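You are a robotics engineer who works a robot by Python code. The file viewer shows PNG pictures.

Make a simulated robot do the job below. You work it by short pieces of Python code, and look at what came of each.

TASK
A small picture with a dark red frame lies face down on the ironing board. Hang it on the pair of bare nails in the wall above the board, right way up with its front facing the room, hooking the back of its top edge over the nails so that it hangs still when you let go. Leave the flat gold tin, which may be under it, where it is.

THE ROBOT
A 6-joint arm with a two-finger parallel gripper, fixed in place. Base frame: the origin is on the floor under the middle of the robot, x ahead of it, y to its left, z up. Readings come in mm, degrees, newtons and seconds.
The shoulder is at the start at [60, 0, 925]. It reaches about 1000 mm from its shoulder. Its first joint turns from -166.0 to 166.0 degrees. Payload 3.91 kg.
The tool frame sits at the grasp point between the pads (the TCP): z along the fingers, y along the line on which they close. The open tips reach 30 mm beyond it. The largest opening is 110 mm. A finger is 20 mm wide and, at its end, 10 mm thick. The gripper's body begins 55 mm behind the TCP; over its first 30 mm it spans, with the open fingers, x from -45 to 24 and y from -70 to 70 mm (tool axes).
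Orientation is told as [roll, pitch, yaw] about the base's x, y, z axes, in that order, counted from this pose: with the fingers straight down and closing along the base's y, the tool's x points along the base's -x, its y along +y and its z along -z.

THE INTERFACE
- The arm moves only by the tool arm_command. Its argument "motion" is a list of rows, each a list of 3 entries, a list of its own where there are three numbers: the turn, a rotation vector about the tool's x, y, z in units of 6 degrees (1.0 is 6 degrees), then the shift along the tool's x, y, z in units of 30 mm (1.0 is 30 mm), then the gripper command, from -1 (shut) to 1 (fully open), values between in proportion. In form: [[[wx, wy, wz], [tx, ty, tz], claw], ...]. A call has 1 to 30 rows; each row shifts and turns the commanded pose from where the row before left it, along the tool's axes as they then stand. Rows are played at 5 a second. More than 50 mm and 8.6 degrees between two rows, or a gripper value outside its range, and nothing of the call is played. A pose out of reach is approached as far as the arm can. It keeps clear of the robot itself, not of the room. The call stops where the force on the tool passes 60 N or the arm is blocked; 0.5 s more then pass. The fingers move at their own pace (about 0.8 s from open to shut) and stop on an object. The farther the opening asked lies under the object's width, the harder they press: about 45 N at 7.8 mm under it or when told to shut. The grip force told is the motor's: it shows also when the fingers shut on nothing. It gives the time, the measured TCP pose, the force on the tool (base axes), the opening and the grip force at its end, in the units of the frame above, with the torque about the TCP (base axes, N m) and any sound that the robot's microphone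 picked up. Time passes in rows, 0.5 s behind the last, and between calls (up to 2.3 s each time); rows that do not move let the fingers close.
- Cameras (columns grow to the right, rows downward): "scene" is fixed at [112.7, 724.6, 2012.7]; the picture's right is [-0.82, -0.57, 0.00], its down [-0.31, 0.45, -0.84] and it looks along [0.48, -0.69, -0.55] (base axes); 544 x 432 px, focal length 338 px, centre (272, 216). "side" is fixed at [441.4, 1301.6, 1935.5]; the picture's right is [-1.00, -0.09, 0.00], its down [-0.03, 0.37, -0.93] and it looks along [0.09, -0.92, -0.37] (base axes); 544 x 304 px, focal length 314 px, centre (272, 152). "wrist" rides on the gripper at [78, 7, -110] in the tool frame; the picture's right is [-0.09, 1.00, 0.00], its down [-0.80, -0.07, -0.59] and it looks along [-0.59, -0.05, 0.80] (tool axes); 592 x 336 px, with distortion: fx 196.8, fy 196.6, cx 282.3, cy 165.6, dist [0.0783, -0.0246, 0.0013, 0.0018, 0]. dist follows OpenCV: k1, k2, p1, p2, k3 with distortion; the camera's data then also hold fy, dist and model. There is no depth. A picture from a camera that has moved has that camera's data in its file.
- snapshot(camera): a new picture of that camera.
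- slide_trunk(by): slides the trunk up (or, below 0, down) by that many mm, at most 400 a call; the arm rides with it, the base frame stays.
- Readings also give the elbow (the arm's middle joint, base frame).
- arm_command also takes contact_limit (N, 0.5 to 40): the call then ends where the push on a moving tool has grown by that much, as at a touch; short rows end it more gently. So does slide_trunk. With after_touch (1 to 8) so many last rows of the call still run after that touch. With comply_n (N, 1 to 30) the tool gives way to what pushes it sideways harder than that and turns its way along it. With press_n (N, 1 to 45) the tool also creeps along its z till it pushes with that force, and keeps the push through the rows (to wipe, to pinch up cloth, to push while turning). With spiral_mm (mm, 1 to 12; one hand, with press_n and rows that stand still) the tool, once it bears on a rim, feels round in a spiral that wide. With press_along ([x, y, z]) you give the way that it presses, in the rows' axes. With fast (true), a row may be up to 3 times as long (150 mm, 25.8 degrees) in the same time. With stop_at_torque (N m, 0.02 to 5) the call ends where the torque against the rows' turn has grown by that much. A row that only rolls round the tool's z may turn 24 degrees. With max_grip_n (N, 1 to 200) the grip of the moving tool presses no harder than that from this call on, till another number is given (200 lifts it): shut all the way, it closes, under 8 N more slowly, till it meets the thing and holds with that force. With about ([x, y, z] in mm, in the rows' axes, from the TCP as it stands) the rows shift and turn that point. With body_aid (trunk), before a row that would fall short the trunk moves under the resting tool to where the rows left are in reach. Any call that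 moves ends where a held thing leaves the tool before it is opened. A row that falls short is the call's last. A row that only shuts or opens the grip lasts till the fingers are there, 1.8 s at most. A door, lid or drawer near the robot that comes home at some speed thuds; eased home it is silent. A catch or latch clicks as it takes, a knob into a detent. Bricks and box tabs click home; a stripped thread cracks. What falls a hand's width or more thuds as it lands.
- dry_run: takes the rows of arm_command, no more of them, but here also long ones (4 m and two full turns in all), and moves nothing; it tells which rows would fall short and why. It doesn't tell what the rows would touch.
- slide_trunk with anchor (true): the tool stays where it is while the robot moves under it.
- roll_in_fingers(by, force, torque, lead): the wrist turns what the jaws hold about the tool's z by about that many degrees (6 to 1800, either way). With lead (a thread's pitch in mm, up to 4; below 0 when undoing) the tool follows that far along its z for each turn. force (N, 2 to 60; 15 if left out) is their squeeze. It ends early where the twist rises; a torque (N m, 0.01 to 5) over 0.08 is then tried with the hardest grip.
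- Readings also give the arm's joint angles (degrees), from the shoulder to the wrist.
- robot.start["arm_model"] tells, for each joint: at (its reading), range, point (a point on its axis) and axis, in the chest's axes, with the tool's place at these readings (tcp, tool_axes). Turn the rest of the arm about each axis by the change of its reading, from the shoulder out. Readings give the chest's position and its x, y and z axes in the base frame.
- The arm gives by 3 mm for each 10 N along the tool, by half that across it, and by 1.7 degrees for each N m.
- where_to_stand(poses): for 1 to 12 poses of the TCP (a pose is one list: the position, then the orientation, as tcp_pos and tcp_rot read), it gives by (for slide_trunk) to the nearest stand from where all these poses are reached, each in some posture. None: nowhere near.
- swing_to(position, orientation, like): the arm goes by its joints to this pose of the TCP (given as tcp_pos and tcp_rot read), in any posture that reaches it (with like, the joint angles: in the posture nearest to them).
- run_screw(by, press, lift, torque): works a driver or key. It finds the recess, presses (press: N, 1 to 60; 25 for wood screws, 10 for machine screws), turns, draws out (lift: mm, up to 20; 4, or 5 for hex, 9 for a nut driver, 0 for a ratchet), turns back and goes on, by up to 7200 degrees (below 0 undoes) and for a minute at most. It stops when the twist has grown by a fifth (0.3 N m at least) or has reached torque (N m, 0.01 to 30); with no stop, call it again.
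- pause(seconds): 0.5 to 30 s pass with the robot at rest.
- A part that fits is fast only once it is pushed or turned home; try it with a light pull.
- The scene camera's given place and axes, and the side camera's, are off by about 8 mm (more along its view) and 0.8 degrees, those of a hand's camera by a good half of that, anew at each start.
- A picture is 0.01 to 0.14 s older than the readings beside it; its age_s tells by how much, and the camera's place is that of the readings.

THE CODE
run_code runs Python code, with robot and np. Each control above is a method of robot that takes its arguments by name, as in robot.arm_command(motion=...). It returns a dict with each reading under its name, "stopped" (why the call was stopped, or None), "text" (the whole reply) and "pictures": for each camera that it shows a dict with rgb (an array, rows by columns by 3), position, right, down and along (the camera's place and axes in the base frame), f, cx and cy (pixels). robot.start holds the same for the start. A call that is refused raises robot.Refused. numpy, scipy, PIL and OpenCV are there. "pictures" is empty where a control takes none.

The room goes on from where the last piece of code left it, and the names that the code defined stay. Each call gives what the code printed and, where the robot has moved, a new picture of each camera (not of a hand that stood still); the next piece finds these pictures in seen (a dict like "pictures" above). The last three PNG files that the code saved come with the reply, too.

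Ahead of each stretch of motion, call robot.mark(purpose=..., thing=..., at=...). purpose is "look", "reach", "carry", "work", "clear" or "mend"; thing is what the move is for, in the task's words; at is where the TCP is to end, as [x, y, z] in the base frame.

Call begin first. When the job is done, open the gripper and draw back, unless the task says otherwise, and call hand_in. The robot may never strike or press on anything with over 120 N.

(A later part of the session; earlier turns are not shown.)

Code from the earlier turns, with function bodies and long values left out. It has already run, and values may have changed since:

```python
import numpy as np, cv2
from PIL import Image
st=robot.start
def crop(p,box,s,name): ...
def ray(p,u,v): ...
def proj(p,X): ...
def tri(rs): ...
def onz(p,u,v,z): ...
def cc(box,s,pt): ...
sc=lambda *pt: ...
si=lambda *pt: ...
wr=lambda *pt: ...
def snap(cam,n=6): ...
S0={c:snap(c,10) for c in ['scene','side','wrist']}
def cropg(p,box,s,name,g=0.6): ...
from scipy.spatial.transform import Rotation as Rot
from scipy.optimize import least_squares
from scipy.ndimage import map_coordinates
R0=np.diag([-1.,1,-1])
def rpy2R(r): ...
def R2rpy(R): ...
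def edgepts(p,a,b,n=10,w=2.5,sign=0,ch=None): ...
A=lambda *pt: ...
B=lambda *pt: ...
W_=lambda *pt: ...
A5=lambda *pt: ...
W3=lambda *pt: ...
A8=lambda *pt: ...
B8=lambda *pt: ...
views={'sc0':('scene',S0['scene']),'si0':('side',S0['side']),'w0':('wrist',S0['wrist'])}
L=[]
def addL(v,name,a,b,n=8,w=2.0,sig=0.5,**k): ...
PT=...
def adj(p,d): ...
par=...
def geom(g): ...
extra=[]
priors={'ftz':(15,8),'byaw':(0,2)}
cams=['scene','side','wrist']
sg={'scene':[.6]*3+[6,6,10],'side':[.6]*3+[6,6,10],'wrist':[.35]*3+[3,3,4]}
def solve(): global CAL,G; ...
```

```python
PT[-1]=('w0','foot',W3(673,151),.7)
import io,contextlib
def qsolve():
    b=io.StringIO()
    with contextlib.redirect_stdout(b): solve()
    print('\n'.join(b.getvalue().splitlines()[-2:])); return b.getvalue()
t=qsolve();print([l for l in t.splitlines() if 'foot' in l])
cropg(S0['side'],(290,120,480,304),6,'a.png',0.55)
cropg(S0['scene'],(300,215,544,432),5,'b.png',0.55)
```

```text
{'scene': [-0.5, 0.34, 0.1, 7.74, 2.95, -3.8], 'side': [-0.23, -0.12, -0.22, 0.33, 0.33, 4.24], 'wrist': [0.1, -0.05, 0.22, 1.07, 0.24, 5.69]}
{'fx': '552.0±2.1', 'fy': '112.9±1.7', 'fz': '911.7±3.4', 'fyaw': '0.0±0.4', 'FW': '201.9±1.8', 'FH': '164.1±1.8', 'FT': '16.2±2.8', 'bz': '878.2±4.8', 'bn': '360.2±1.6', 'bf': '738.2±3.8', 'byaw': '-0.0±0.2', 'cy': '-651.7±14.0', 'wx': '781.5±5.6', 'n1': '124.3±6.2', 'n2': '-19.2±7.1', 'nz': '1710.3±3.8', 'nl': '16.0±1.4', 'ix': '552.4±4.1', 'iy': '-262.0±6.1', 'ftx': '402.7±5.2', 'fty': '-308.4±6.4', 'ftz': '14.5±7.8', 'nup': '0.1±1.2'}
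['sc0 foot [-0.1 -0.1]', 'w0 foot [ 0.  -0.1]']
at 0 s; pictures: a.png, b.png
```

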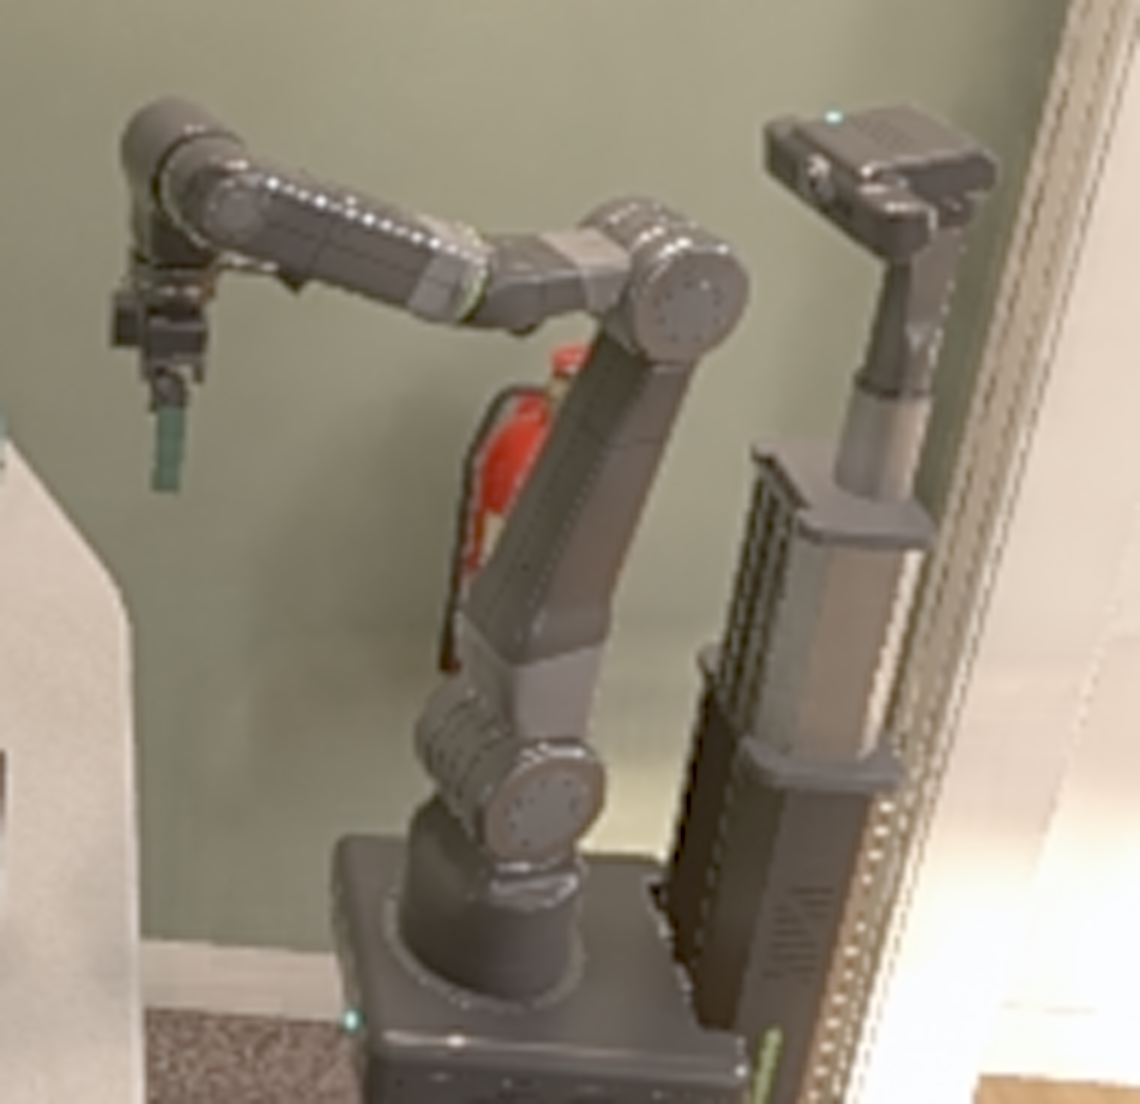

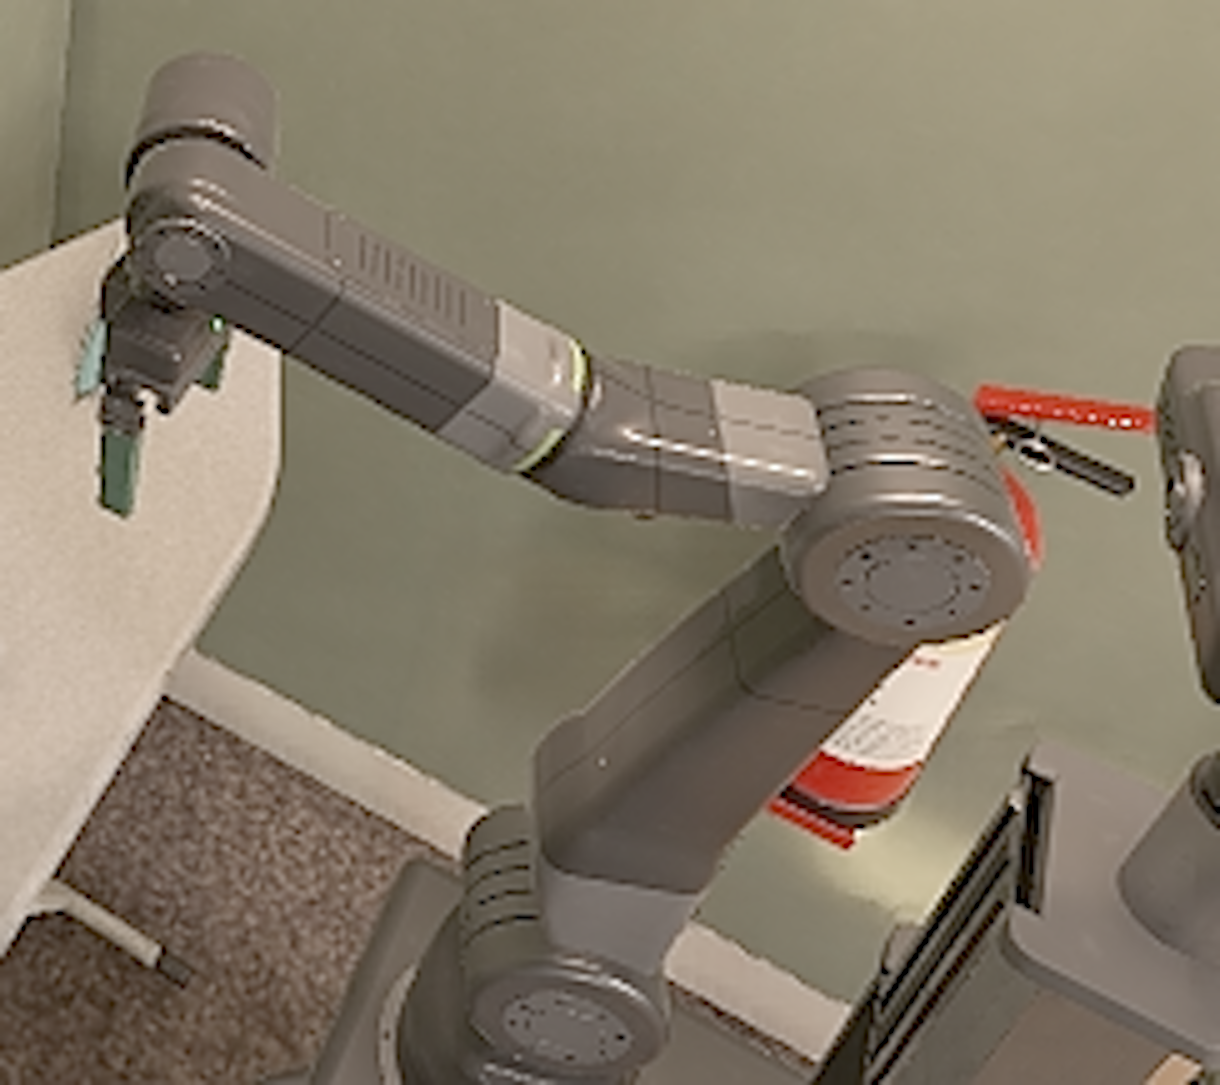

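```python
T0=np.array(st['tcp_pos']);Rs=rpy2R(st['tcp_rot'])
w=adj(S0['wrist'],CAL['wrist'])
def onplane(p,uv,n,P0):
    o,d=ray(p,*uv);n=np.array(n,float);return o+d*((P0-o)@n)/(d@n)
def toolpt(uv,x): return Rs.T@(onplane(w,uv,Rs[:,0],T0+Rs[:,0]*x)-T0)
for nm,uv,x in [('cover fl',W3(378,620),24),('cover fr',W3(1298,568),24),('cover bl',W3(265,770),24),('cover br',W3(1437,705),24),('body l',W3(270,800),24),('body r',W3(1400,738),24),('body l2',W3(100,1000),24),('body r2',W3(1650,1000),24),('carr',W3(1385,620),15),
  ('fL tip in',W_(1292,220),10),('fL tip out',W_(1380,222),10),('fL',W_(1480,340),10),('fL bulge',W_(1555,347),10),('fL2',W_(1660,470),10),('fL3',W3(1310,555),10),('fL in',W3(1200,565),10)]:
    print(nm,toolpt(uv,x))
s_=adj(S0['side'],CAL['side'])
for nm,pt,y in [('motor fl',(390,420),20),('motor fu',(390,350),-20),('body',(515,425),55),('wrist top',(465,90),0),('wrist fwd',(402,150),0),('cam',(635,350),7)]:
    print(nm,Rs.T@(onplane(s_,B8(*pt),[0,1,0],T0+[0,y,0])-T0))
am=st['arm_model'];q0=np.array(am['at']);idx=[0,1,3,4,5,6];rng=np.array(am['range'])
def fk(q,cz=925.8,all=False):
    R=np.eye(3);t=np.zeros(3);pts=[]
    for i in range(7):
        p=np.array(am['point'][i]);pts.append(R@p+t+[-.5,1.1,cz])
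        if i==2: continue
        Ri=Rot.from_rotvec(np.array(am['axis'][i])*np.radians(q[i]-q0[i])).as_matrix()
        t=t+R@(p-Ri@p);R=R@Ri
    T=R@np.array(am['tcp'])+t+[-.5,1.1,cz];Rt=R@np.array(am['tool_axes']).T
    return (T,Rt,pts) if all else (T,Rt)
def ik(T,R,qs,cz=925.8):
    def full(x): q=np.zeros(7);q[idx]=x;return q
    def f(x):
        t,r=fk(full(x),cz);return np.r_[t-T,300*Rot.from_matrix(r@R.T).as_rotvec()]
    o=least_squares(f,np.clip(np.array(qs,float)[idx],rng[idx,0]+.01,rng[idx,1]-.01),bounds=(rng[idx,0],rng[idx,1]))
    return full(o.x),np.linalg.norm(o.fun)
def Rzy(z,y):
    z=np.array(z,float);z/=np.linalg.norm(z);y=np.array(y,float);y-=z*(y@z);y/=np.linalg.norm(y);return np.stack([np.cross(y,z),y,z],1)
def Rg(a,s,yaw=0):
    a=np.radians(a);return Rot.from_euler('z',yaw,degrees=True).as_matrix()@Rzy([np.cos(a),0,-np.sin(a)],[0,0,s])
def Rh(th,s):
    th=np.radians(th);return Rzy([np.sin(th),0,np.cos(th)],[s,0,0])
for s in (1,-1):
  for cz in (600,700,800,925.8,1025,1120):
    q,e=ik(np.array([440,113,952]),Rg(8,s),[-30,20,0,130,0,-60,90*s],cz)
    q2,e2=ik(np.array([730,52,1570]),Rh(15,s),[-10,30,0,60,0,-70,-90*s],cz)
    print(s,cz,q,round(e,1),fk(q,cz,1)[2][3],'|',q2,round(e2,1))
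```

```text
cover fl [ 24.  -53.6 -55. ]
cover fr [ 24.   53.4 -56.6]
cover bl [ 24.  -51.9 -73.8]
cover br [ 24.   54.4 -73.7]
body l [ 24.  -49.  -76.8]
body r [ 24.   49.5 -76.6]
body l2 [ 24.  -50.5 -91.4]
body r2 [ 24.   51.7 -94. ]
carr [ 15.   65.4 -56.8]
fL tip in [10.  55.2 30.2]
fL tip out [10.  63.2 27.8]
fL [10.  63.2  2.6]
fL bulge [10.  68.4  0.4]
fL2 [ 10.   67.7 -18.5]
fL3 [ 10.   68.9 -40.3]
fL in [ 10.   53.9 -41.1]
motor fl [-43.7  19.9 -63.9]
motor fu [-44.4 -20.1 -87.6]
body [ 21.   55.  -81.9]
wrist top [ -13.    -0.  -249.4]
wrist fwd [ -44.3   -0.1 -214.4]
cam [  86.5    7.2 -106.6]
1 600 [-19.6 -16.1   0.   94.1 134.9 -28.  -45.6] 0.0 [-98.1 -55.2 999.4] | [ -12.    35.4    0.     2.    11.4  -16.3 -112.2] 194.2
1 700 [-28.3 -13.1   0.  105.3 102.7 -28.8 -10.1] 0.0 [ -69.   -68.4 1107.7] | [ -11.6   39.8    0.     2.     8.5  -21.9 -108.8] 118.6
1 800 [-37.4  -3.6   0.  116.9  73.1 -39.   27.5] 0.0 [  -1.8  -45.9 1226.1] | [ -11.1   45.1    0.     2.     6.1  -29.6 -105.9] 49.5
1 925.8 [-43.5  22.1   0.  128.3  50.8 -61.6  67.2] 0.0 [ 143.1   80.4 1343.2] | [ -10.7   44.8    0.    19.7    3.6  -49.9 -102.7] 0.0
1 1025 [-44.9  49.6   0.  129.5  45.  -81.3  89.3] 0.0 [ 268.4  209.1 1342.1] | [ -10.7   42.3    0.    40.1    3.   -67.6 -101.5] 0.0
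1 1120 [-45.   71.8   0.  123.7  44.5 -93.  100.9] 0.0 [ 337.3  278.8 1302.1] | [ -10.7   44.2    0.    52.     2.8  -81.4 -100.8] 0.0
-1 600 [ -32.1  -12.5    0.   101.4   84.9  -31.6 -172. ] 76.2 [ -60.4  -74.4 1009.2] | [-12.   35.4   0.    2.   11.4 -16.3  67.8] 194.2
-1 700 [ -33.1  -10.9    0.   108.    86.8  -32.9 -172. ] 25.1 [ -49.6  -70.1 1113. ] | [-11.6  39.8   0.    2.    8.5 -21.9  71.2] 118.6
-1 800 [ -37.4   -3.6    0.   116.9   73.1  -39.  -152.5] 0.0 [  -1.8  -45.9 1226.1] | [-11.1  45.1   0.    2.    6.1 -29.6  74.1] 49.5
-1 925.8 [ -43.5   22.1    0.   128.3   50.8  -61.6 -112.8] 0.0 [ 143.1   80.4 1343.2] | [-10.7  44.8   0.   19.7   3.6 -49.9  77.3] 0.0
-1 1025 [-44.9  49.6   0.  129.5  45.  -81.3 -90.7] 0.0 [ 268.4  209.1 1342.1] | [-10.7  42.3   0.   40.1   3.  -67.6  78.5] 0.0
-1 1120 [-45.   71.8   0.  123.7  44.5 -93.  -79.1] 0.0 [ 337.3  278.8 1302.1] | [-10.7  44.2   0.   52.    2.8 -81.4  79.2] 0.0
at 0 s; pictures: none, as the robot has not moved
```

```python
for s in (-1,1):
    Tp=np.array([412,113,958.]);Rp=Rg(12,s)
    qp,e=ik(Tp,Rp,[-43,22,0,128,50,-60,-23+90*s]);print(s,qp,e,R2rpy(Rp))
    for f in np.linspace(0,1,11):
        T,R,pts=fk(q0+(qp-q0)*f,all=True)
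        c=np.array([T+R@v for v in ([0,65,30],[0,-65,30],[24,70,-55],[24,-70,-55],[-45,70,-55],[-45,-70,-55],[95,7,-105])])
        print(round(f,1),T,R[:,2].round(2).tolist(),c[c[:,2].argmin()],pts[5])
    print(robot.where_to_stand(poses=[list(Tp)+list(R2rpy(Rp)),[465,113,931]+list(R2rpy(Rp)),[735,52,1575]+list(R2rpy(Rh(14,s)))])['text'])
```

```text
-1 [ -46.5   14.7    0.   129.4   59.2  -55.8 -120.9] 2.3419082557908864e-13 [-78.   0.  90.]
0.0 [ 356.3   33.2 1249.5] [0.0, 0.0, -1.0] [ 356.3   98.2 1219.5] [ 356.3   33.2 1454.5]
0.1 [ 398.9   88.1 1199.8] [0.11, 0.15, -0.98] [ 422.6   31.4 1163. ] [ 376.6   56.7 1401.1]
0.2 [ 428.4  143.4 1155.8] [0.2, 0.31, -0.93] [ 471.1  100.  1118.2] [ 387.3   79.4 1346.2]
0.3 [ 447.4  192.5 1117.8] [0.29, 0.45, -0.84] [ 503.8  162.6 1085.5] [ 388.6   99.9 1291. ]
0.4 [ 459.1  230.2 1084.7] [0.38, 0.55, -0.74] [ 416.7  283.2 1062. ] [ 381.1  117.1 1236.9]
0.5 [ 465.7  252.5 1054.9] [0.49, 0.6, -0.64] [ 425.4  303.4 1024.6] [ 365.6  130.1 1185.3]
0.6 [ 468.   257.3 1026.9] [0.61, 0.58, -0.54] [434.9 306.7 987. ] [ 343.2  137.9 1137.2]
0.7 [ 465.5  243.8 1000.7] [0.73, 0.51, -0.45] [443.5 289.8 950.3] [ 315.1  140.2 1093.9]
0.8 [456.3 213.1 978. ] [0.85, 0.37, -0.38] [448.  250.7 917.7] [ 282.9  136.7 1056.2]
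0.9 [438.8 167.9 962.4] [0.93, 0.2, -0.31] [444.1 190.2 894.5] [ 247.8  127.6 1024.9]
1.0 [412. 113. 958.] [0.98, 0.0, -0.21] [427.8 113.  888.2] [ 211.5  113.  1000.6]
by: None
1 [-46.5  14.7   0.  129.4  59.2 -55.8  59.1] 3.592515037748791e-13 [ 78.   0. -90.]
0.0 [ 356.3   33.2 1249.5] [0.0, 0.0, -1.0] [ 356.3   98.2 1219.5] [ 356.3   33.2 1454.5]
0.1 [ 398.9   88.1 1199.8] [0.11, 0.15, -0.98] [ 402.7   28.4 1160.4] [ 376.6   56.7 1401.1]
0.2 [ 428.4  143.4 1155.8] [0.2, 0.31, -0.93] [ 433.5   91.2 1107.1] [ 387.3   79.4 1346.2]
0.3 [ 447.4  192.5 1117.8] [0.29, 0.45, -0.84] [ 451.9  149.5 1060.8] [ 388.6   99.9 1291. ]
0.4 [ 459.1  230.2 1084.7] [0.38, 0.55, -0.74] [ 461.6  197.3 1021.2] [ 381.1  117.1 1236.9]
0.5 [ 465.7  252.5 1054.9] [0.49, 0.6, -0.64] [466.1 230.1 986.9] [ 365.6  130.1 1185.3]
0.6 [ 468.   257.3 1026.9] [0.61, 0.58, -0.54] [467.2 244.6 956.4] [ 343.2  137.9 1137.2]
0.7 [ 465.5  243.8 1000.7] [0.73, 0.51, -0.45] [465.3 239.1 929.2] [ 315.1  140.2 1093.9]
0.8 [456.3 213.1 978. ] [0.85, 0.37, -0.38] [459.2 213.8 906.5] [ 282.9  136.7 1056.2]
0.9 [438.8 167.9 962.4] [0.93, 0.2, -0.31] [447.2 170.3 891.3] [ 247.8  127.6 1024.9]
1.0 [412. 113. 958.] [0.98, 0.0, -0.21] [427.8 113.  888.2] [ 211.5  113.  1000.6]
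by: None
at 0 s; pictures: scene, wrist, side
```

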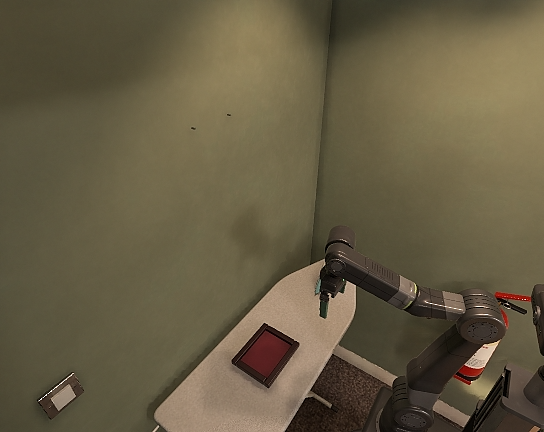

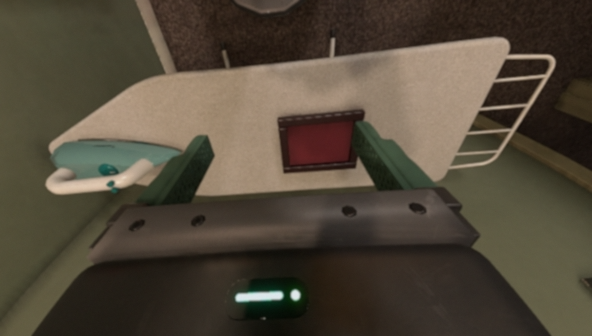

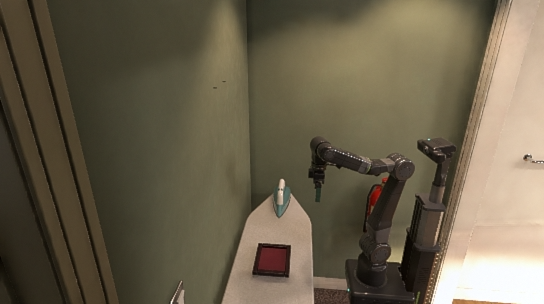

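```python
def pose(T,R): return [float(x) for x in T]+[float(x) for x in R2rpy(R)]
for s in (-1,1):
    for T,R in [([412,113,958],Rg(12,s)),([420,113,985],Rg(15,s)),([440,113,936],Rg(12,s)),([465,113,931],Rg(12,s)),([735,52,1575],Rh(14,s)),([700,52,1575],Rh(14,s))]:
        print(s,T,robot.where_to_stand(poses=[pose(T,R)])['text'])
def rows_from(T,R,poses,g):
    rows=[];gs=np.broadcast_to(g,len(poses))
    for (T2,R2),gi in zip(poses,gs):
        w=Rot.from_matrix(R.T@R2).as_rotvec(degrees=True);t=R.T@(np.array(T2)-T)
        rows.append([(w/6).tolist(),(t/30).tolist(),float(gi)]);T,R=np.array(T2,float),R2
    return rows
for s in (-1,1):
    qp,e=ik(np.array([420,113,985.]),Rg(15,s),[-43,22,0,128,50,-60,-23+90*s])
    ps=[fk(q0+(qp-q0)*f) for f in np.linspace(0,1,29)[1:]]
    print(s,qp,robot.dry_run(motion=rows_from(T0,Rs,ps,1))['text'])
```

```text
-1 [412, 113, 958] by: -100.0
-1 [420, 113, 985] by: -100.0
-1 [440, 113, 936] by: -100.0
-1 [465, 113, 931] by: 0.0
-1 [735, 52, 1575] by: 100.0
-1 [700, 52, 1575] by: 100.0
1 [412, 113, 958] by: -100.0
1 [420, 113, 985] by: -100.0
1 [440, 113, 936] by: -100.0
1 [465, 113, 931] by: 0.0
1 [735, 52, 1575] by: 100.0
1 [700, 52, 1575] by: 100.0
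-1 [ -42.1    6.5    0.   125.    66.5  -44.9 -135.3] every row is in reach
1 [-42.1   6.5   0.  125.   66.5 -44.9  44.7] every row is in reach
at 0 s; pictures: scene, wrist, side
```

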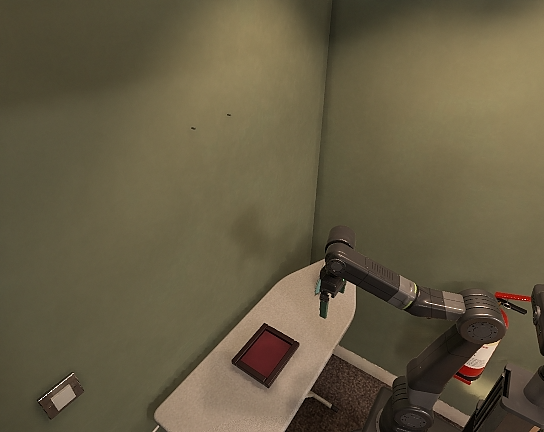

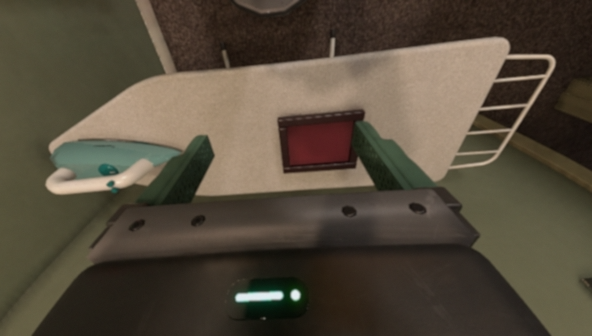

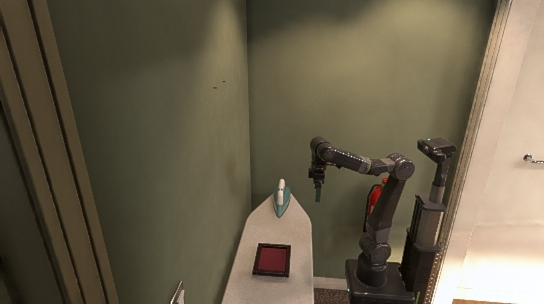

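```python
def hybrid(qa,Tb,Rb,qseed,cz,n,Tfun=None,p4=2.5):
    qb,e=ik(Tb,Rb,qseed,cz);Ta,Ra=fk(qa,cz);out=[];q=np.array(qa,float);qs=[]
    for u in np.linspace(0,1,n+1)[1:]:
        f=0.6*u+0.4*(3*u*u-2*u**3)
        q=q.copy();q[5]=qa[5]+(qb[5]-qa[5])*f;q[4]=qa[4]+(qb[4]-qa[4])*f**p4
        q[6]=(qa[6]+qa[4])+((qb[6]+qb[4])-(qa[6]+qa[4]))*f-q[4]
        T=Ta+(Tb-Ta)*f+(Tfun(f) if Tfun else 0)
        def r(x):
            q2=q.copy();q2[[0,1,3]]=x;return fk(q2,cz)[0]-T
        q[[0,1,3]]=least_squares(r,q[[0,1,3]]).x
        out.append(fk(q,cz));qs.append(q)
    return out,qs
for cz in (855.8,):
    ps,qs=hybrid(q0,np.array([410,113,965.]),Rg(13,-1),[-43,10,0,128,60,-50,-130],cz,26,lambda f:np.array([40,10,0])*4*f*(1-f))
    for (T,R),q in list(zip(ps,qs))[1::2]:
        c=np.array([T+R@v for v in ([0,65,30],[0,-65,30],[24,70,-55],[24,-70,-55],[-45,55,-55],[-45,-55,-55],[95,7,-105])])
        print(T,R2rpy(R),q,c[c[:,2].argmin()])
    rw=rows_from(*fk(q0,cz),ps,1);print(max(np.linalg.norm(r[0])*6 for r in rw))
    print(ik(np.array([465,113,931.]),Rg(12,-1),qs[-1],cz))
```

```text
[ 367.2   39.4 1168.2] [ 1.6 -6.3  5.3] [-19.2  -3.    0.   70.9   0.  105.6  13.8] [ 376.6  -24.1 1136.5]
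[ 379.3   46.8 1154.2] [  2.2 -13.9  11.9] [-19.5  -5.3   0.   75.6   0.4  95.5   7.4] [ 400.1  -14.  1122.7]
[ 391.5   54.8 1138.2] [  1.1 -22.4  20. ] [-19.6  -7.7   0.   81.3   1.2  84.   -0.5] [ 424.7   -1.7 1109.3]
[ 403.    63.1 1120.5] [ -2.6 -31.3  29.8] [-19.3 -10.1   0.   87.7   3.   71.2 -10. ] [ 386.2  126.8 1092.4]
[ 412.8   71.4 1101.7] [-10.  -39.5  42.1] [-18.7 -12.1   0.   94.4   6.1  57.6 -21.2] [ 392.6  132.4 1070.2]
[ 420.3   79.3 1082.1] [-22.3 -45.7  57.5] [-18.1 -13.5   0.  101.2  10.6  43.4 -34.3] [ 399.3  137.2 1045.5]
[ 425.3   86.7 1062.4] [-38.8 -48.1  75. ] [-18.3 -14.1   0.  107.7  16.9  29.1 -49.2] [ 406.8  141.  1019.6]
[ 427.5   93.3 1042.8] [-55.5 -45.6  90.2] [-19.6 -13.7   0.  113.6  24.9  15.  -65.7] [415.2 143.7 993.5]
[ 427.1   99.  1024. ] [-68.  -39.1  99.1] [-22.6 -12.5   0.  118.3  34.3   1.4 -83.4] [423.4 144.1 968.5]
[ 424.5  103.9 1006.3] [-75.3 -30.1 101.4] [ -27.1  -10.6    0.   121.5   44.9  -11.4 -101.7] [429.9 140.9 945.3]
[420.3 107.8 990.3] [-78.4 -19.9  99.1] [ -32.3   -8.3    0.   123.1   56.1  -23.  -119.8] [432.7 133.8 924.7]
[415.2 110.8 976.3] [-78.6  -9.6  94.6] [ -37.3   -5.8    0.   123.    67.   -33.  -136.7] [430.8 123.7 907.7]
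[410. 113. 965.] [-77.  -0.  90.] [ -41.2   -3.4    0.   121.8   76.7  -41.2 -151.4] [424.6 113.  894.9]
6.5393201396246905
(array([ -36.9,   10.1,    0. ,  120.4,   59.2,  -43.1, -131.8]), np.float64(4.375518492275741e-13))
at 0 s; pictures: none, as the robot has not moved
```

```python
last=st
def show(r):
    global last
    last=r
    print({k:r[k] for k in r if k not in('pictures','text','chest axes','elbow','trunk travel left (down, up)')})
    return r
def cur(): return np.array(last['tcp_pos'],float),rpy2R(last['tcp_rot'])
claw=lambda mm:mm/55-1
robot.mark(purpose='reach',thing='picture',at=[465,113,931])
show(robot.slide_trunk(by=-70))
cz=last['chest position'][2]
ps,qs=hybrid(np.array(last['joint angles']),np.array([410,113,965.]),Rg(13,-1),[-43,10,0,128,60,-50,-130],cz,26,lambda f:np.array([40,10,0])*4*f*(1-f))
rw=rows_from(*cur(),ps,claw(70))
d=robot.dry_run(motion=rw)['text'];print(d)
if 'every row' in d: show(robot.arm_command(motion=rw))
```

```text
{'stopped': None, 'clock': 1.4, 'tcp_pos': [357.4, 33.0, 1180.0], 'tcp_rot': [0.0, -0.1, 0.1], 'wrist_force': [-0.3, -0.3, -0.1], 'wrist_torque': [0.02, 0.01, 0.01], 'finger_gap': 109.8, 'finger_force': 0.2, 'joint angles': [-18.9, -1.1, 0.0, 67.2, 0.0, 113.9, 18.9], 'chest position': [0.4, 0.1, 856.6]}
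every row is in reach
{'stopped': None, 'clock': 7.2, 'tcp_pos': [408.7, 111.2, 964.1], 'tcp_rot': [-76.7, 0.1, 89.9], 'wrist_force': [1.2, -0.2, -0.7], 'wrist_torque': [-0.02, 0.0, 0.0], 'finger_gap': 70.0, 'finger_force': 0.0, 'joint angles': [-41.2, -3.7, 0.0, 121.8, 77.6, -41.0, -152.4], "joints allow a turn about the tool's z of": [320.0, -20.0], 'chest position': [-0.2, -0.4, 855.8]}
at 7 s; pictures: scene, wrist, side
```

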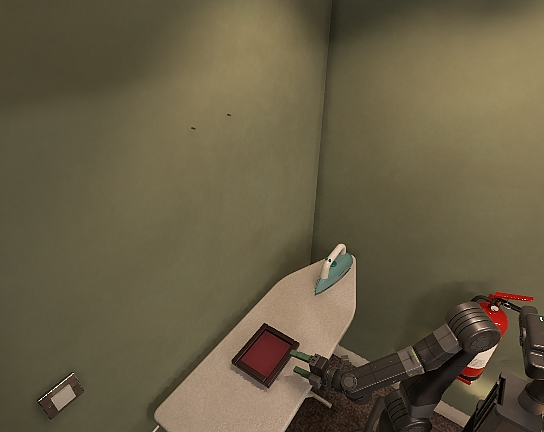

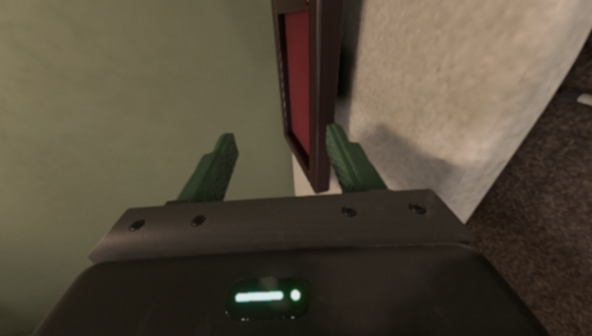

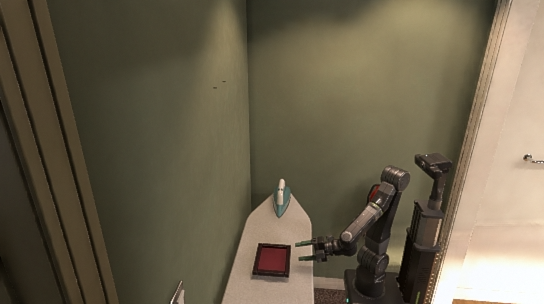

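```python
S1={c:snap(c,10) for c in ['scene','side','wrist']}
r=robot.snapshot(camera='wrist');print({k:v for k,v in r.items() if k!='pictures'}, S1['wrist']['position'],last['pictures']['wrist']['position'] if last['pictures'] else None)
st1=last
cropg(S1['wrist'],(200,0,420,210),6,'a.png',0.45)
cropg(S1['scene'],(275,235,365,400),7,'b.png',0.55)
cropg(S1['side'],(275,225,355,275),14,'c.png',0.55)
```

```text
{'stopped': None, 'text': 'taken', 'taken': ''} [300.2  35.2 984.1] None
at 7 s; pictures: a.png, b.png, c.png
```

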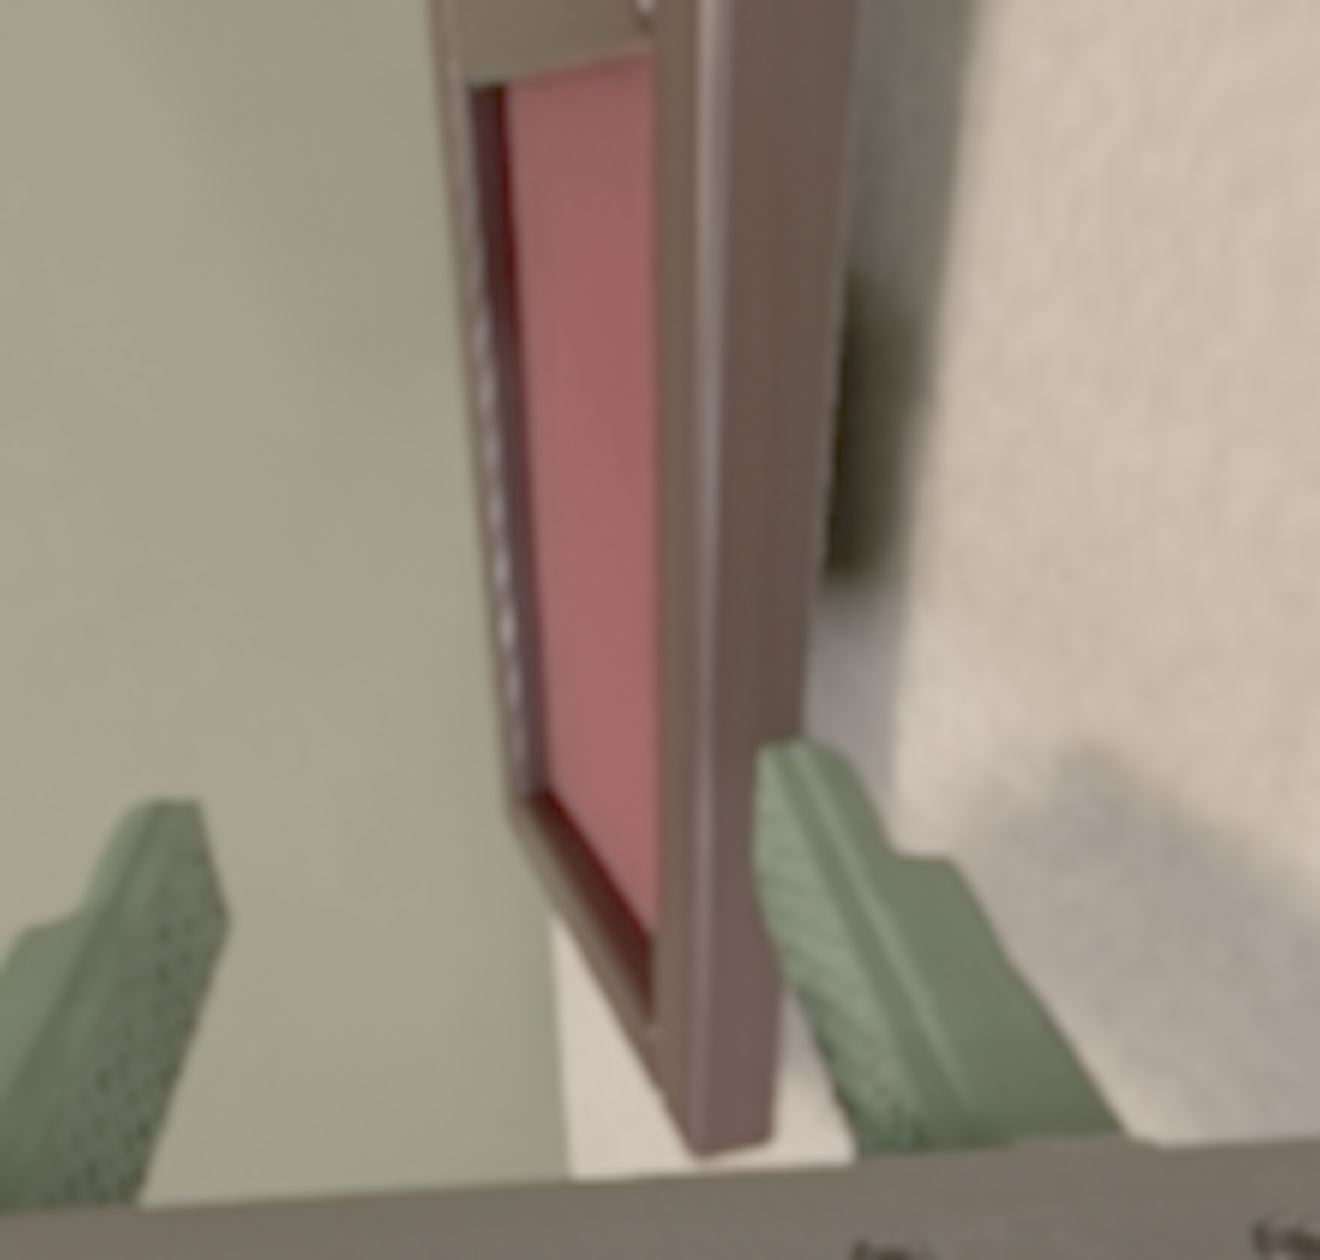

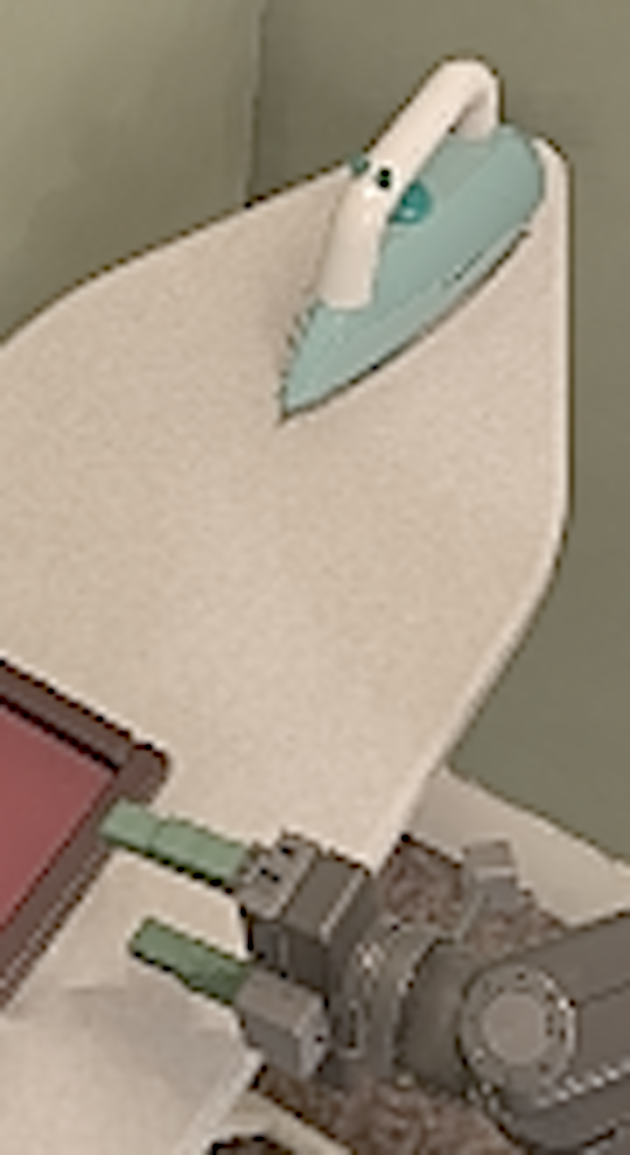

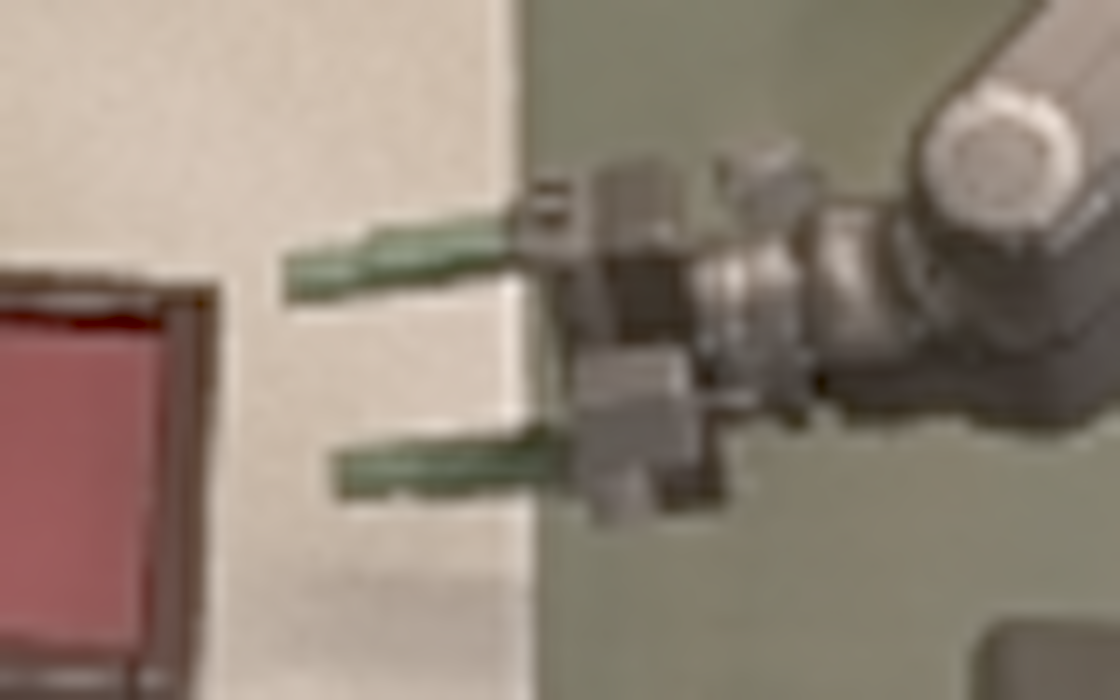

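```python
w0=S0['wrist'];M0=np.stack([w0['right'],w0['down'],w0['along']],1)
Mc=Rs.T@M0;tc=Rs.T@(w0['position']-T0);print(tc)
def tcp_of(p):
    M=np.stack([p['right'],p['down'],p['along']],1);R=Rot.from_matrix(M@Mc.T).as_matrix();return p['position']-R@tc,R
T1,R1=tcp_of(S1['wrist']);print(T1,R2rpy(R1))
views.update(w1=('wrist',S1['wrist']),sc1=('scene',S1['scene']),si1=('side',S1['side']))
U=lambda *pt:cc((200,0),6,pt);A7=lambda *pt:cc((275,235),7,pt);B14=lambda *pt:cc((275,225),14,pt)
addL('w1','f_far_top',U(430,40),U(503,780));addL('w1','f_left_top',U(525,855),U(680,1125))
addL('w1','f_near_bot',U(815,620),U(805,720),n=3);addL('w1','f_near_bot',U(782,1020),U(775,1120),n=3)
L.append(('w1','f_near_bot',np.array([U(860,30),U(848,200),U(833,400)]),.8))
L.append(('w1','f_near_top',np.array([U(714,30),U(713,300),U(709,600),U(705,900),U(702,1120)]),.8))
addL('w1','b_far',U(553,950),U(570,1160),n=4)
addL('w1','b_near_w',(580,55),(478,205),w=4)
addL('w1','in_far_bot',U(510,110),U(548,760),w=1.5);addL('w1','in_left_bot',U(565,810),U(645,920),w=1.5,n=4)
L.append(('w1','in_far_top',np.array([U(467,100),U(490,400),U(520,740)]),.7))
L.append(('w1','in_near_top',np.array([U(655,100),U(658,500),U(660,900)]),.7))
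L.append(('w1','in_right_top',np.array([U(490,87),U(560,72),U(640,52)]),.7))
L.append(('w1','in_left_top',np.array([U(530,812),U(590,915),U(650,1020)]),.7))
par.update(RW=20,RD=10)
def ex1(g,ln,pt,F):
    a=1-2*g['RW']/g['FH'];b=1-2*g['RW']/g['FW']
    for t,tn in((0,'top'),(g['RD']/g['FT'],'bot')):
        ln['in_far_'+tn]=(F(a,-b,t),F(a,b,t));ln['in_near_'+tn]=(F(-a,-b,t),F(-a,b,t))
        ln['in_right_'+tn]=(F(-a,-b,t),F(a,-b,t));ln['in_left_'+tn]=(F(-a,b,t),F(a,b,t))
    ln['b_near_w']=ln['b_near_bot']
    pt.update(t1a=T1+R1@[10,-35,30],t1b=T1+R1@[-10,-35,30],t1c=T1+R1@[10,35,30],t1u=T1+R1@[0,-39.5,30],t1l=T1+R1@[0,39.5,30])
extra.append(ex1)
PT+=[('w1','t1a',U(197,800),.7),('w1','t1b',U(233,920),.7),('w1','t1c',U(758,745),.7),('sc1','t1u',A7(108,818),.6),('sc1','t1l',A7(138,932),.6),('si1','t1u',B14(284,280),.6),('si1','t1l',B14(332,477),.6)]
t=qsolve();print('\n'.join(l for l in t.splitlines() if l[:3] in('w1 ','sc1','si1')))
```

```text
[  78.     7.7 -110.7]
[409.8 113.2 966.2] [-76.8   0.1  90. ]
{'scene': [-0.58, 0.29, 0.15, 10.36, 2.63, 2.04], 'side': [-0.21, -0.1, -0.27, 1.48, 1.04, 13.4], 'wrist': [0.08, 0.23, 0.31, 0.47, 0.22, 5.31]}
{'fx': '549.4±1.1', 'fy': '114.4±0.7', 'fz': '917.2±0.5', 'fyaw': '0.1±0.3', 'FW': '200.0±1.1', 'FH': '162.4±1.0', 'FT': '16.7±0.5', 'bz': '882.9±1.4', 'bn': '359.5±1.0', 'bf': '734.5±2.4', 'byaw': '-0.0±0.2', 'cy': '-648.8±13.5', 'wx': '779.2±5.0', 'n1': '122.3±6.0', 'n2': '-20.3±7.0', 'nz': '1707.7±3.8', 'nl': '15.9±1.4', 'ix': '550.1±3.6', 'iy': '-257.2±4.6', 'ftx': '403.8±4.0', 'fty': '-304.0±5.4', 'ftz': '16.7±8.0', 'nup': '0.1±1.2', 'RW': '21.3±0.7', 'RD': '10.3±0.6'}
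w1 f_far_top [ 0.7  0.6  0.4  0.4  0.5  0.2 -0.1  0.3]
w1 f_left_top [ 0.   0.   0.3  0.1  0.1 -0.   0.2 -0. ]
w1 f_near_bot [ 0.3 -0.1 -0.1]
w1 f_near_bot [0.2 0.  0.1]
w1 f_near_bot [-0.  -0.3 -0.5]
w1 f_near_top [ 0.9  0.1 -0.4 -0.6 -0.6]
w1 b_far [-0.  0.  0. -0.]
w1 b_near_w [ 0.1  0.1  0.   0.1  0.  -0.1 -0.2 -0.1]
w1 in_far_bot [ 0.   0.1 -0.  -0.2 -0.  -0.  -0.1 -0.1]
w1 in_left_bot [-0.1  0.  -0.  -0.1]
w1 in_far_top [-0.9 -0.7 -1. ]
w1 in_near_top [ 0.2 -0.1 -0.1]
w1 in_right_top [-0.3 -0.2  0.3]
w1 in_left_top [-0.1 -0.3 -0.7]
w1 t1a [ 0.3 -1. ]
w1 t1b [0.3 1.1]
w1 t1c [-0.3  0.1]
sc1 t1u [0.4 0.1]
sc1 t1l [-0.1 -0.1]
si1 t1u [-0.3 -0. ]
si1 t1l [-0.3 -0.4]
at 7 s; pictures: none, as the robot has not moved
```

```python
from scipy.spatial.transform import Slerp
def cur():
    return tcp_of(robot.snapshot(camera='wrist')['pictures']['wrist'])
T,R=cur()
way=[(415,959),(420,951),(425,944),(430,939),(436,936),(443,935),(451,935),(459,935),(465,935),(468,935)]
sl=Slerp([0,1],Rot.from_matrix([R,Rg(12,-1)]))
ps=[(np.array([x,T[1]+(114.4-T[1])*min(1,(i+1)/4),z]),sl(min(1,(i+1)/4)).as_matrix()) for i,(x,z) in enumerate(way)]
robot.mark(purpose='reach',thing='picture',at=[468,114.4,935])
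show(robot.arm_command(motion=rows_from(T,R,ps,claw(70)),contact_limit=5))
T,R=cur();print(T,R2rpy(R))
S2={c:snap(c,6) for c in ['scene','side','wrist']}
cropg(S2['wrist'],(200,0,420,210),5,'a.png',0.45)
cropg(S2['side'],(245,225,345,290),11,'b.png',0.55)
```

```text
{'stopped': None, 'clock': 10.6, 'tcp_pos': [468.6, 114.3, 932.4], 'tcp_rot': [-78.1, 0.1, 90.0], 'wrist_force': [-0.1, -0.2, -0.2], 'wrist_torque': [0.04, 0.02, 0.0], 'finger_gap': 70.1, 'finger_force': 0.6, 'joint angles': [-36.7, 10.0, 0.0, 119.8, 59.5, -42.7, -132.7], "joints allow a turn about the tool's z of": [300.0, -40.0], 'chest position': [0.1, -0.2, 855.8]}
[467.8 114.4 933.4] [-78.    0.2  90.2]
at 11 s; pictures: scene, wrist, side, a.png, b.png
```

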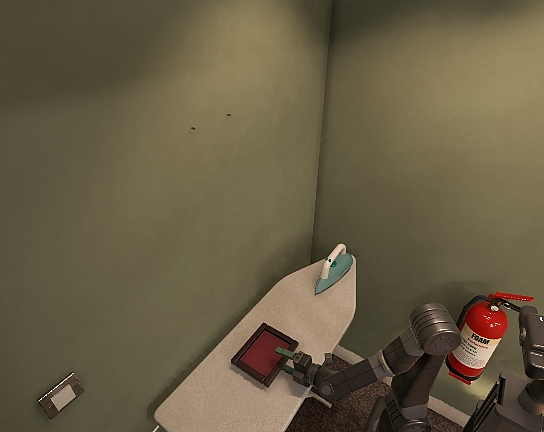

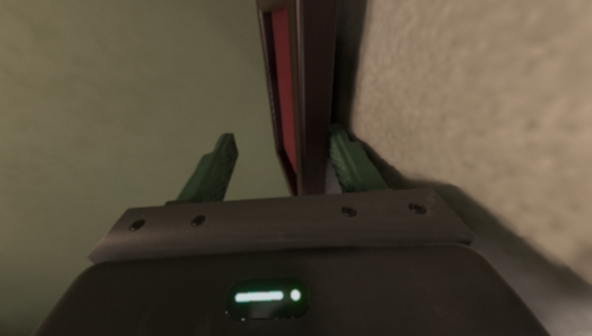

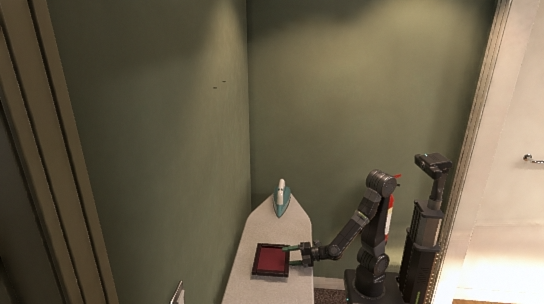

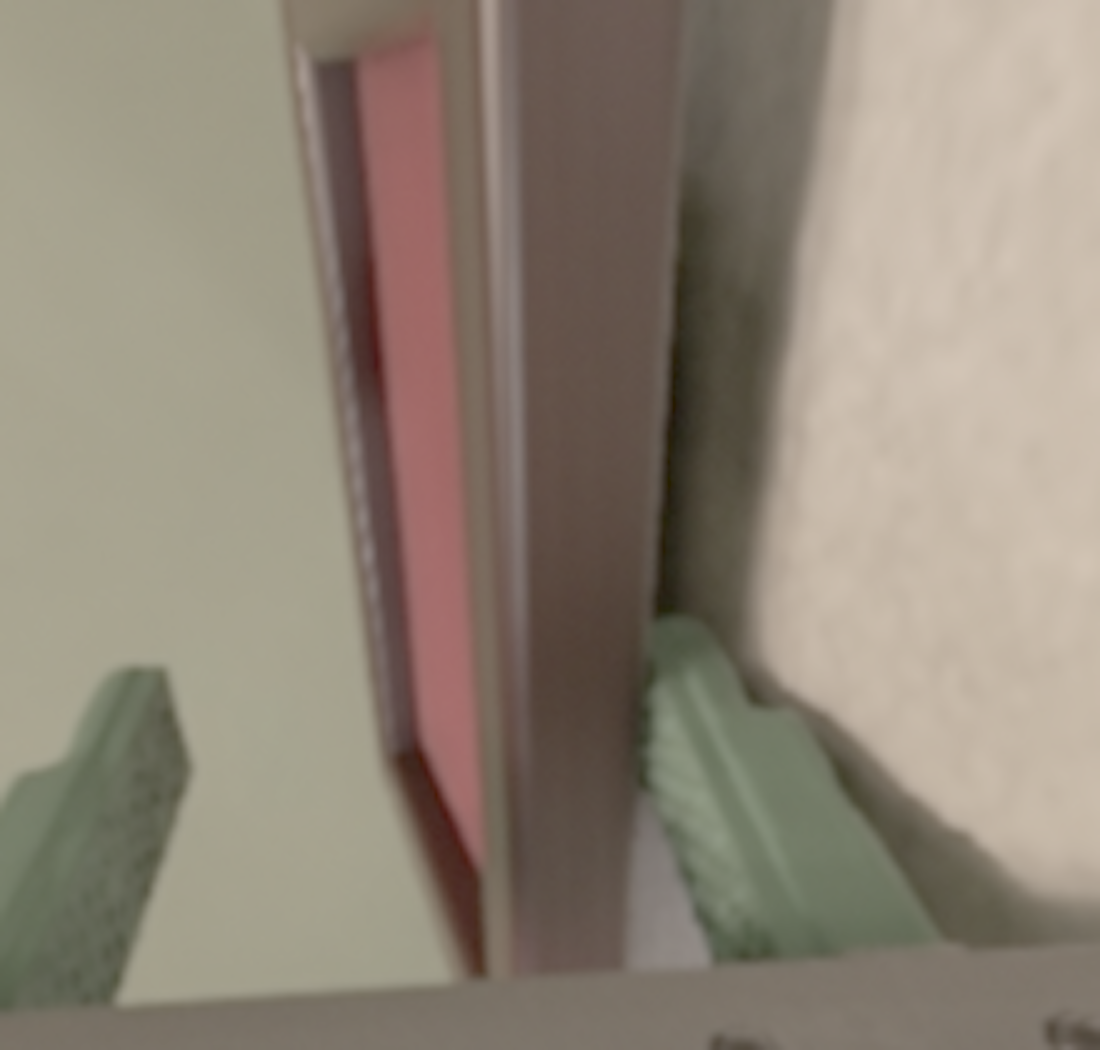

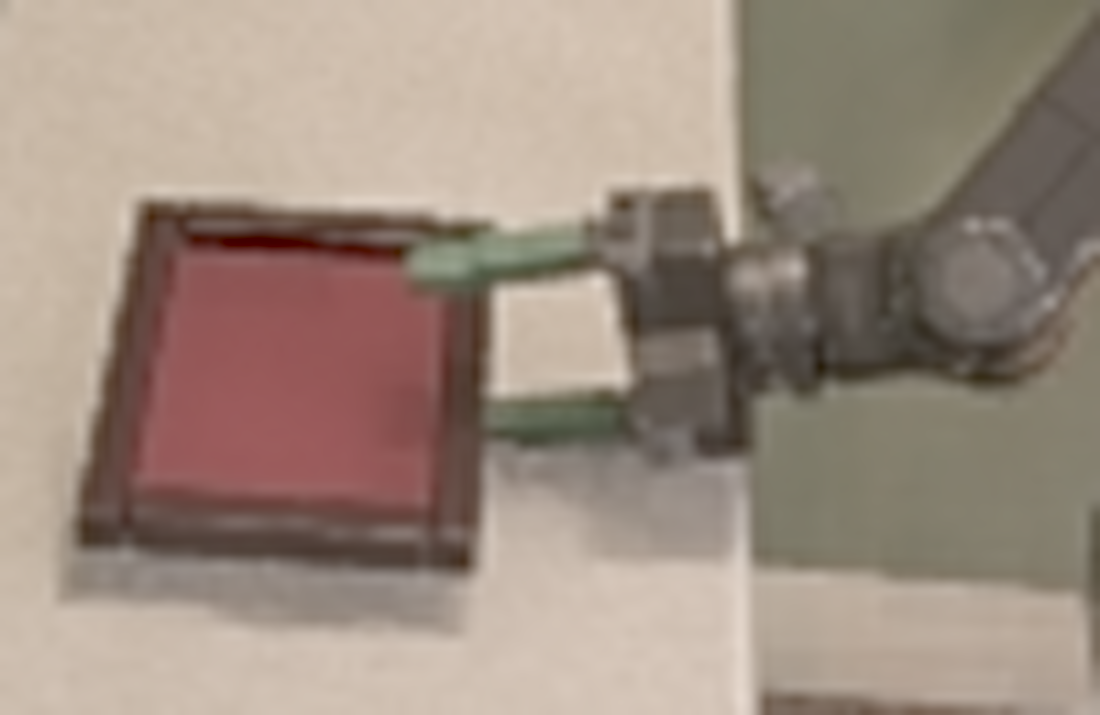

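```python
T,R=cur()
gs=[62,54,46,38,30,23,16,8,0,0,0]
dz=[0,1,2,3.5,5,6.5,8,8,8,8,8]
robot.mark(purpose='reach',thing='picture',at=(T+[0,0,8]).tolist())
show(robot.arm_command(motion=rows_from(T,R,[(T+[0,0,d],R) for d in dz],[claw(g) for g in gs])))
S3={c:snap(c,6) for c in ['scene','side','wrist']}
cropg(S3['wrist'],(200,0,420,210),5,'a.png',0.45)
cropg(S3['side'],(245,225,345,290),11,'b.png',0.55)
cropg(S3['scene'],(225,310,335,400),10,'c.png',0.55)
```

```text
{'stopped': None, 'clock': 13.7, 'tcp_pos': [467.9, 114.5, 940.6], 'tcp_rot': [-77.5, 0.1, 90.1], 'wrist_force': [0.1, 0.0, -2.9], 'mean force': [0.21, 0.07, -1.88], 'wrist_torque': [-0.01, 0.22, 0.03], 'finger_gap': 20.4, 'finger_force': 43.7, 'joint angles': [-36.0, 8.1, 0.0, 118.8, 62.2, -40.3, -136.4], "joints allow a turn about the tool's z of": [300.0, -30.0], 'chest position': [0.2, -0.2, 855.8]}
at 14 s; pictures: scene, wrist, side, a.png, b.png, c.png
```

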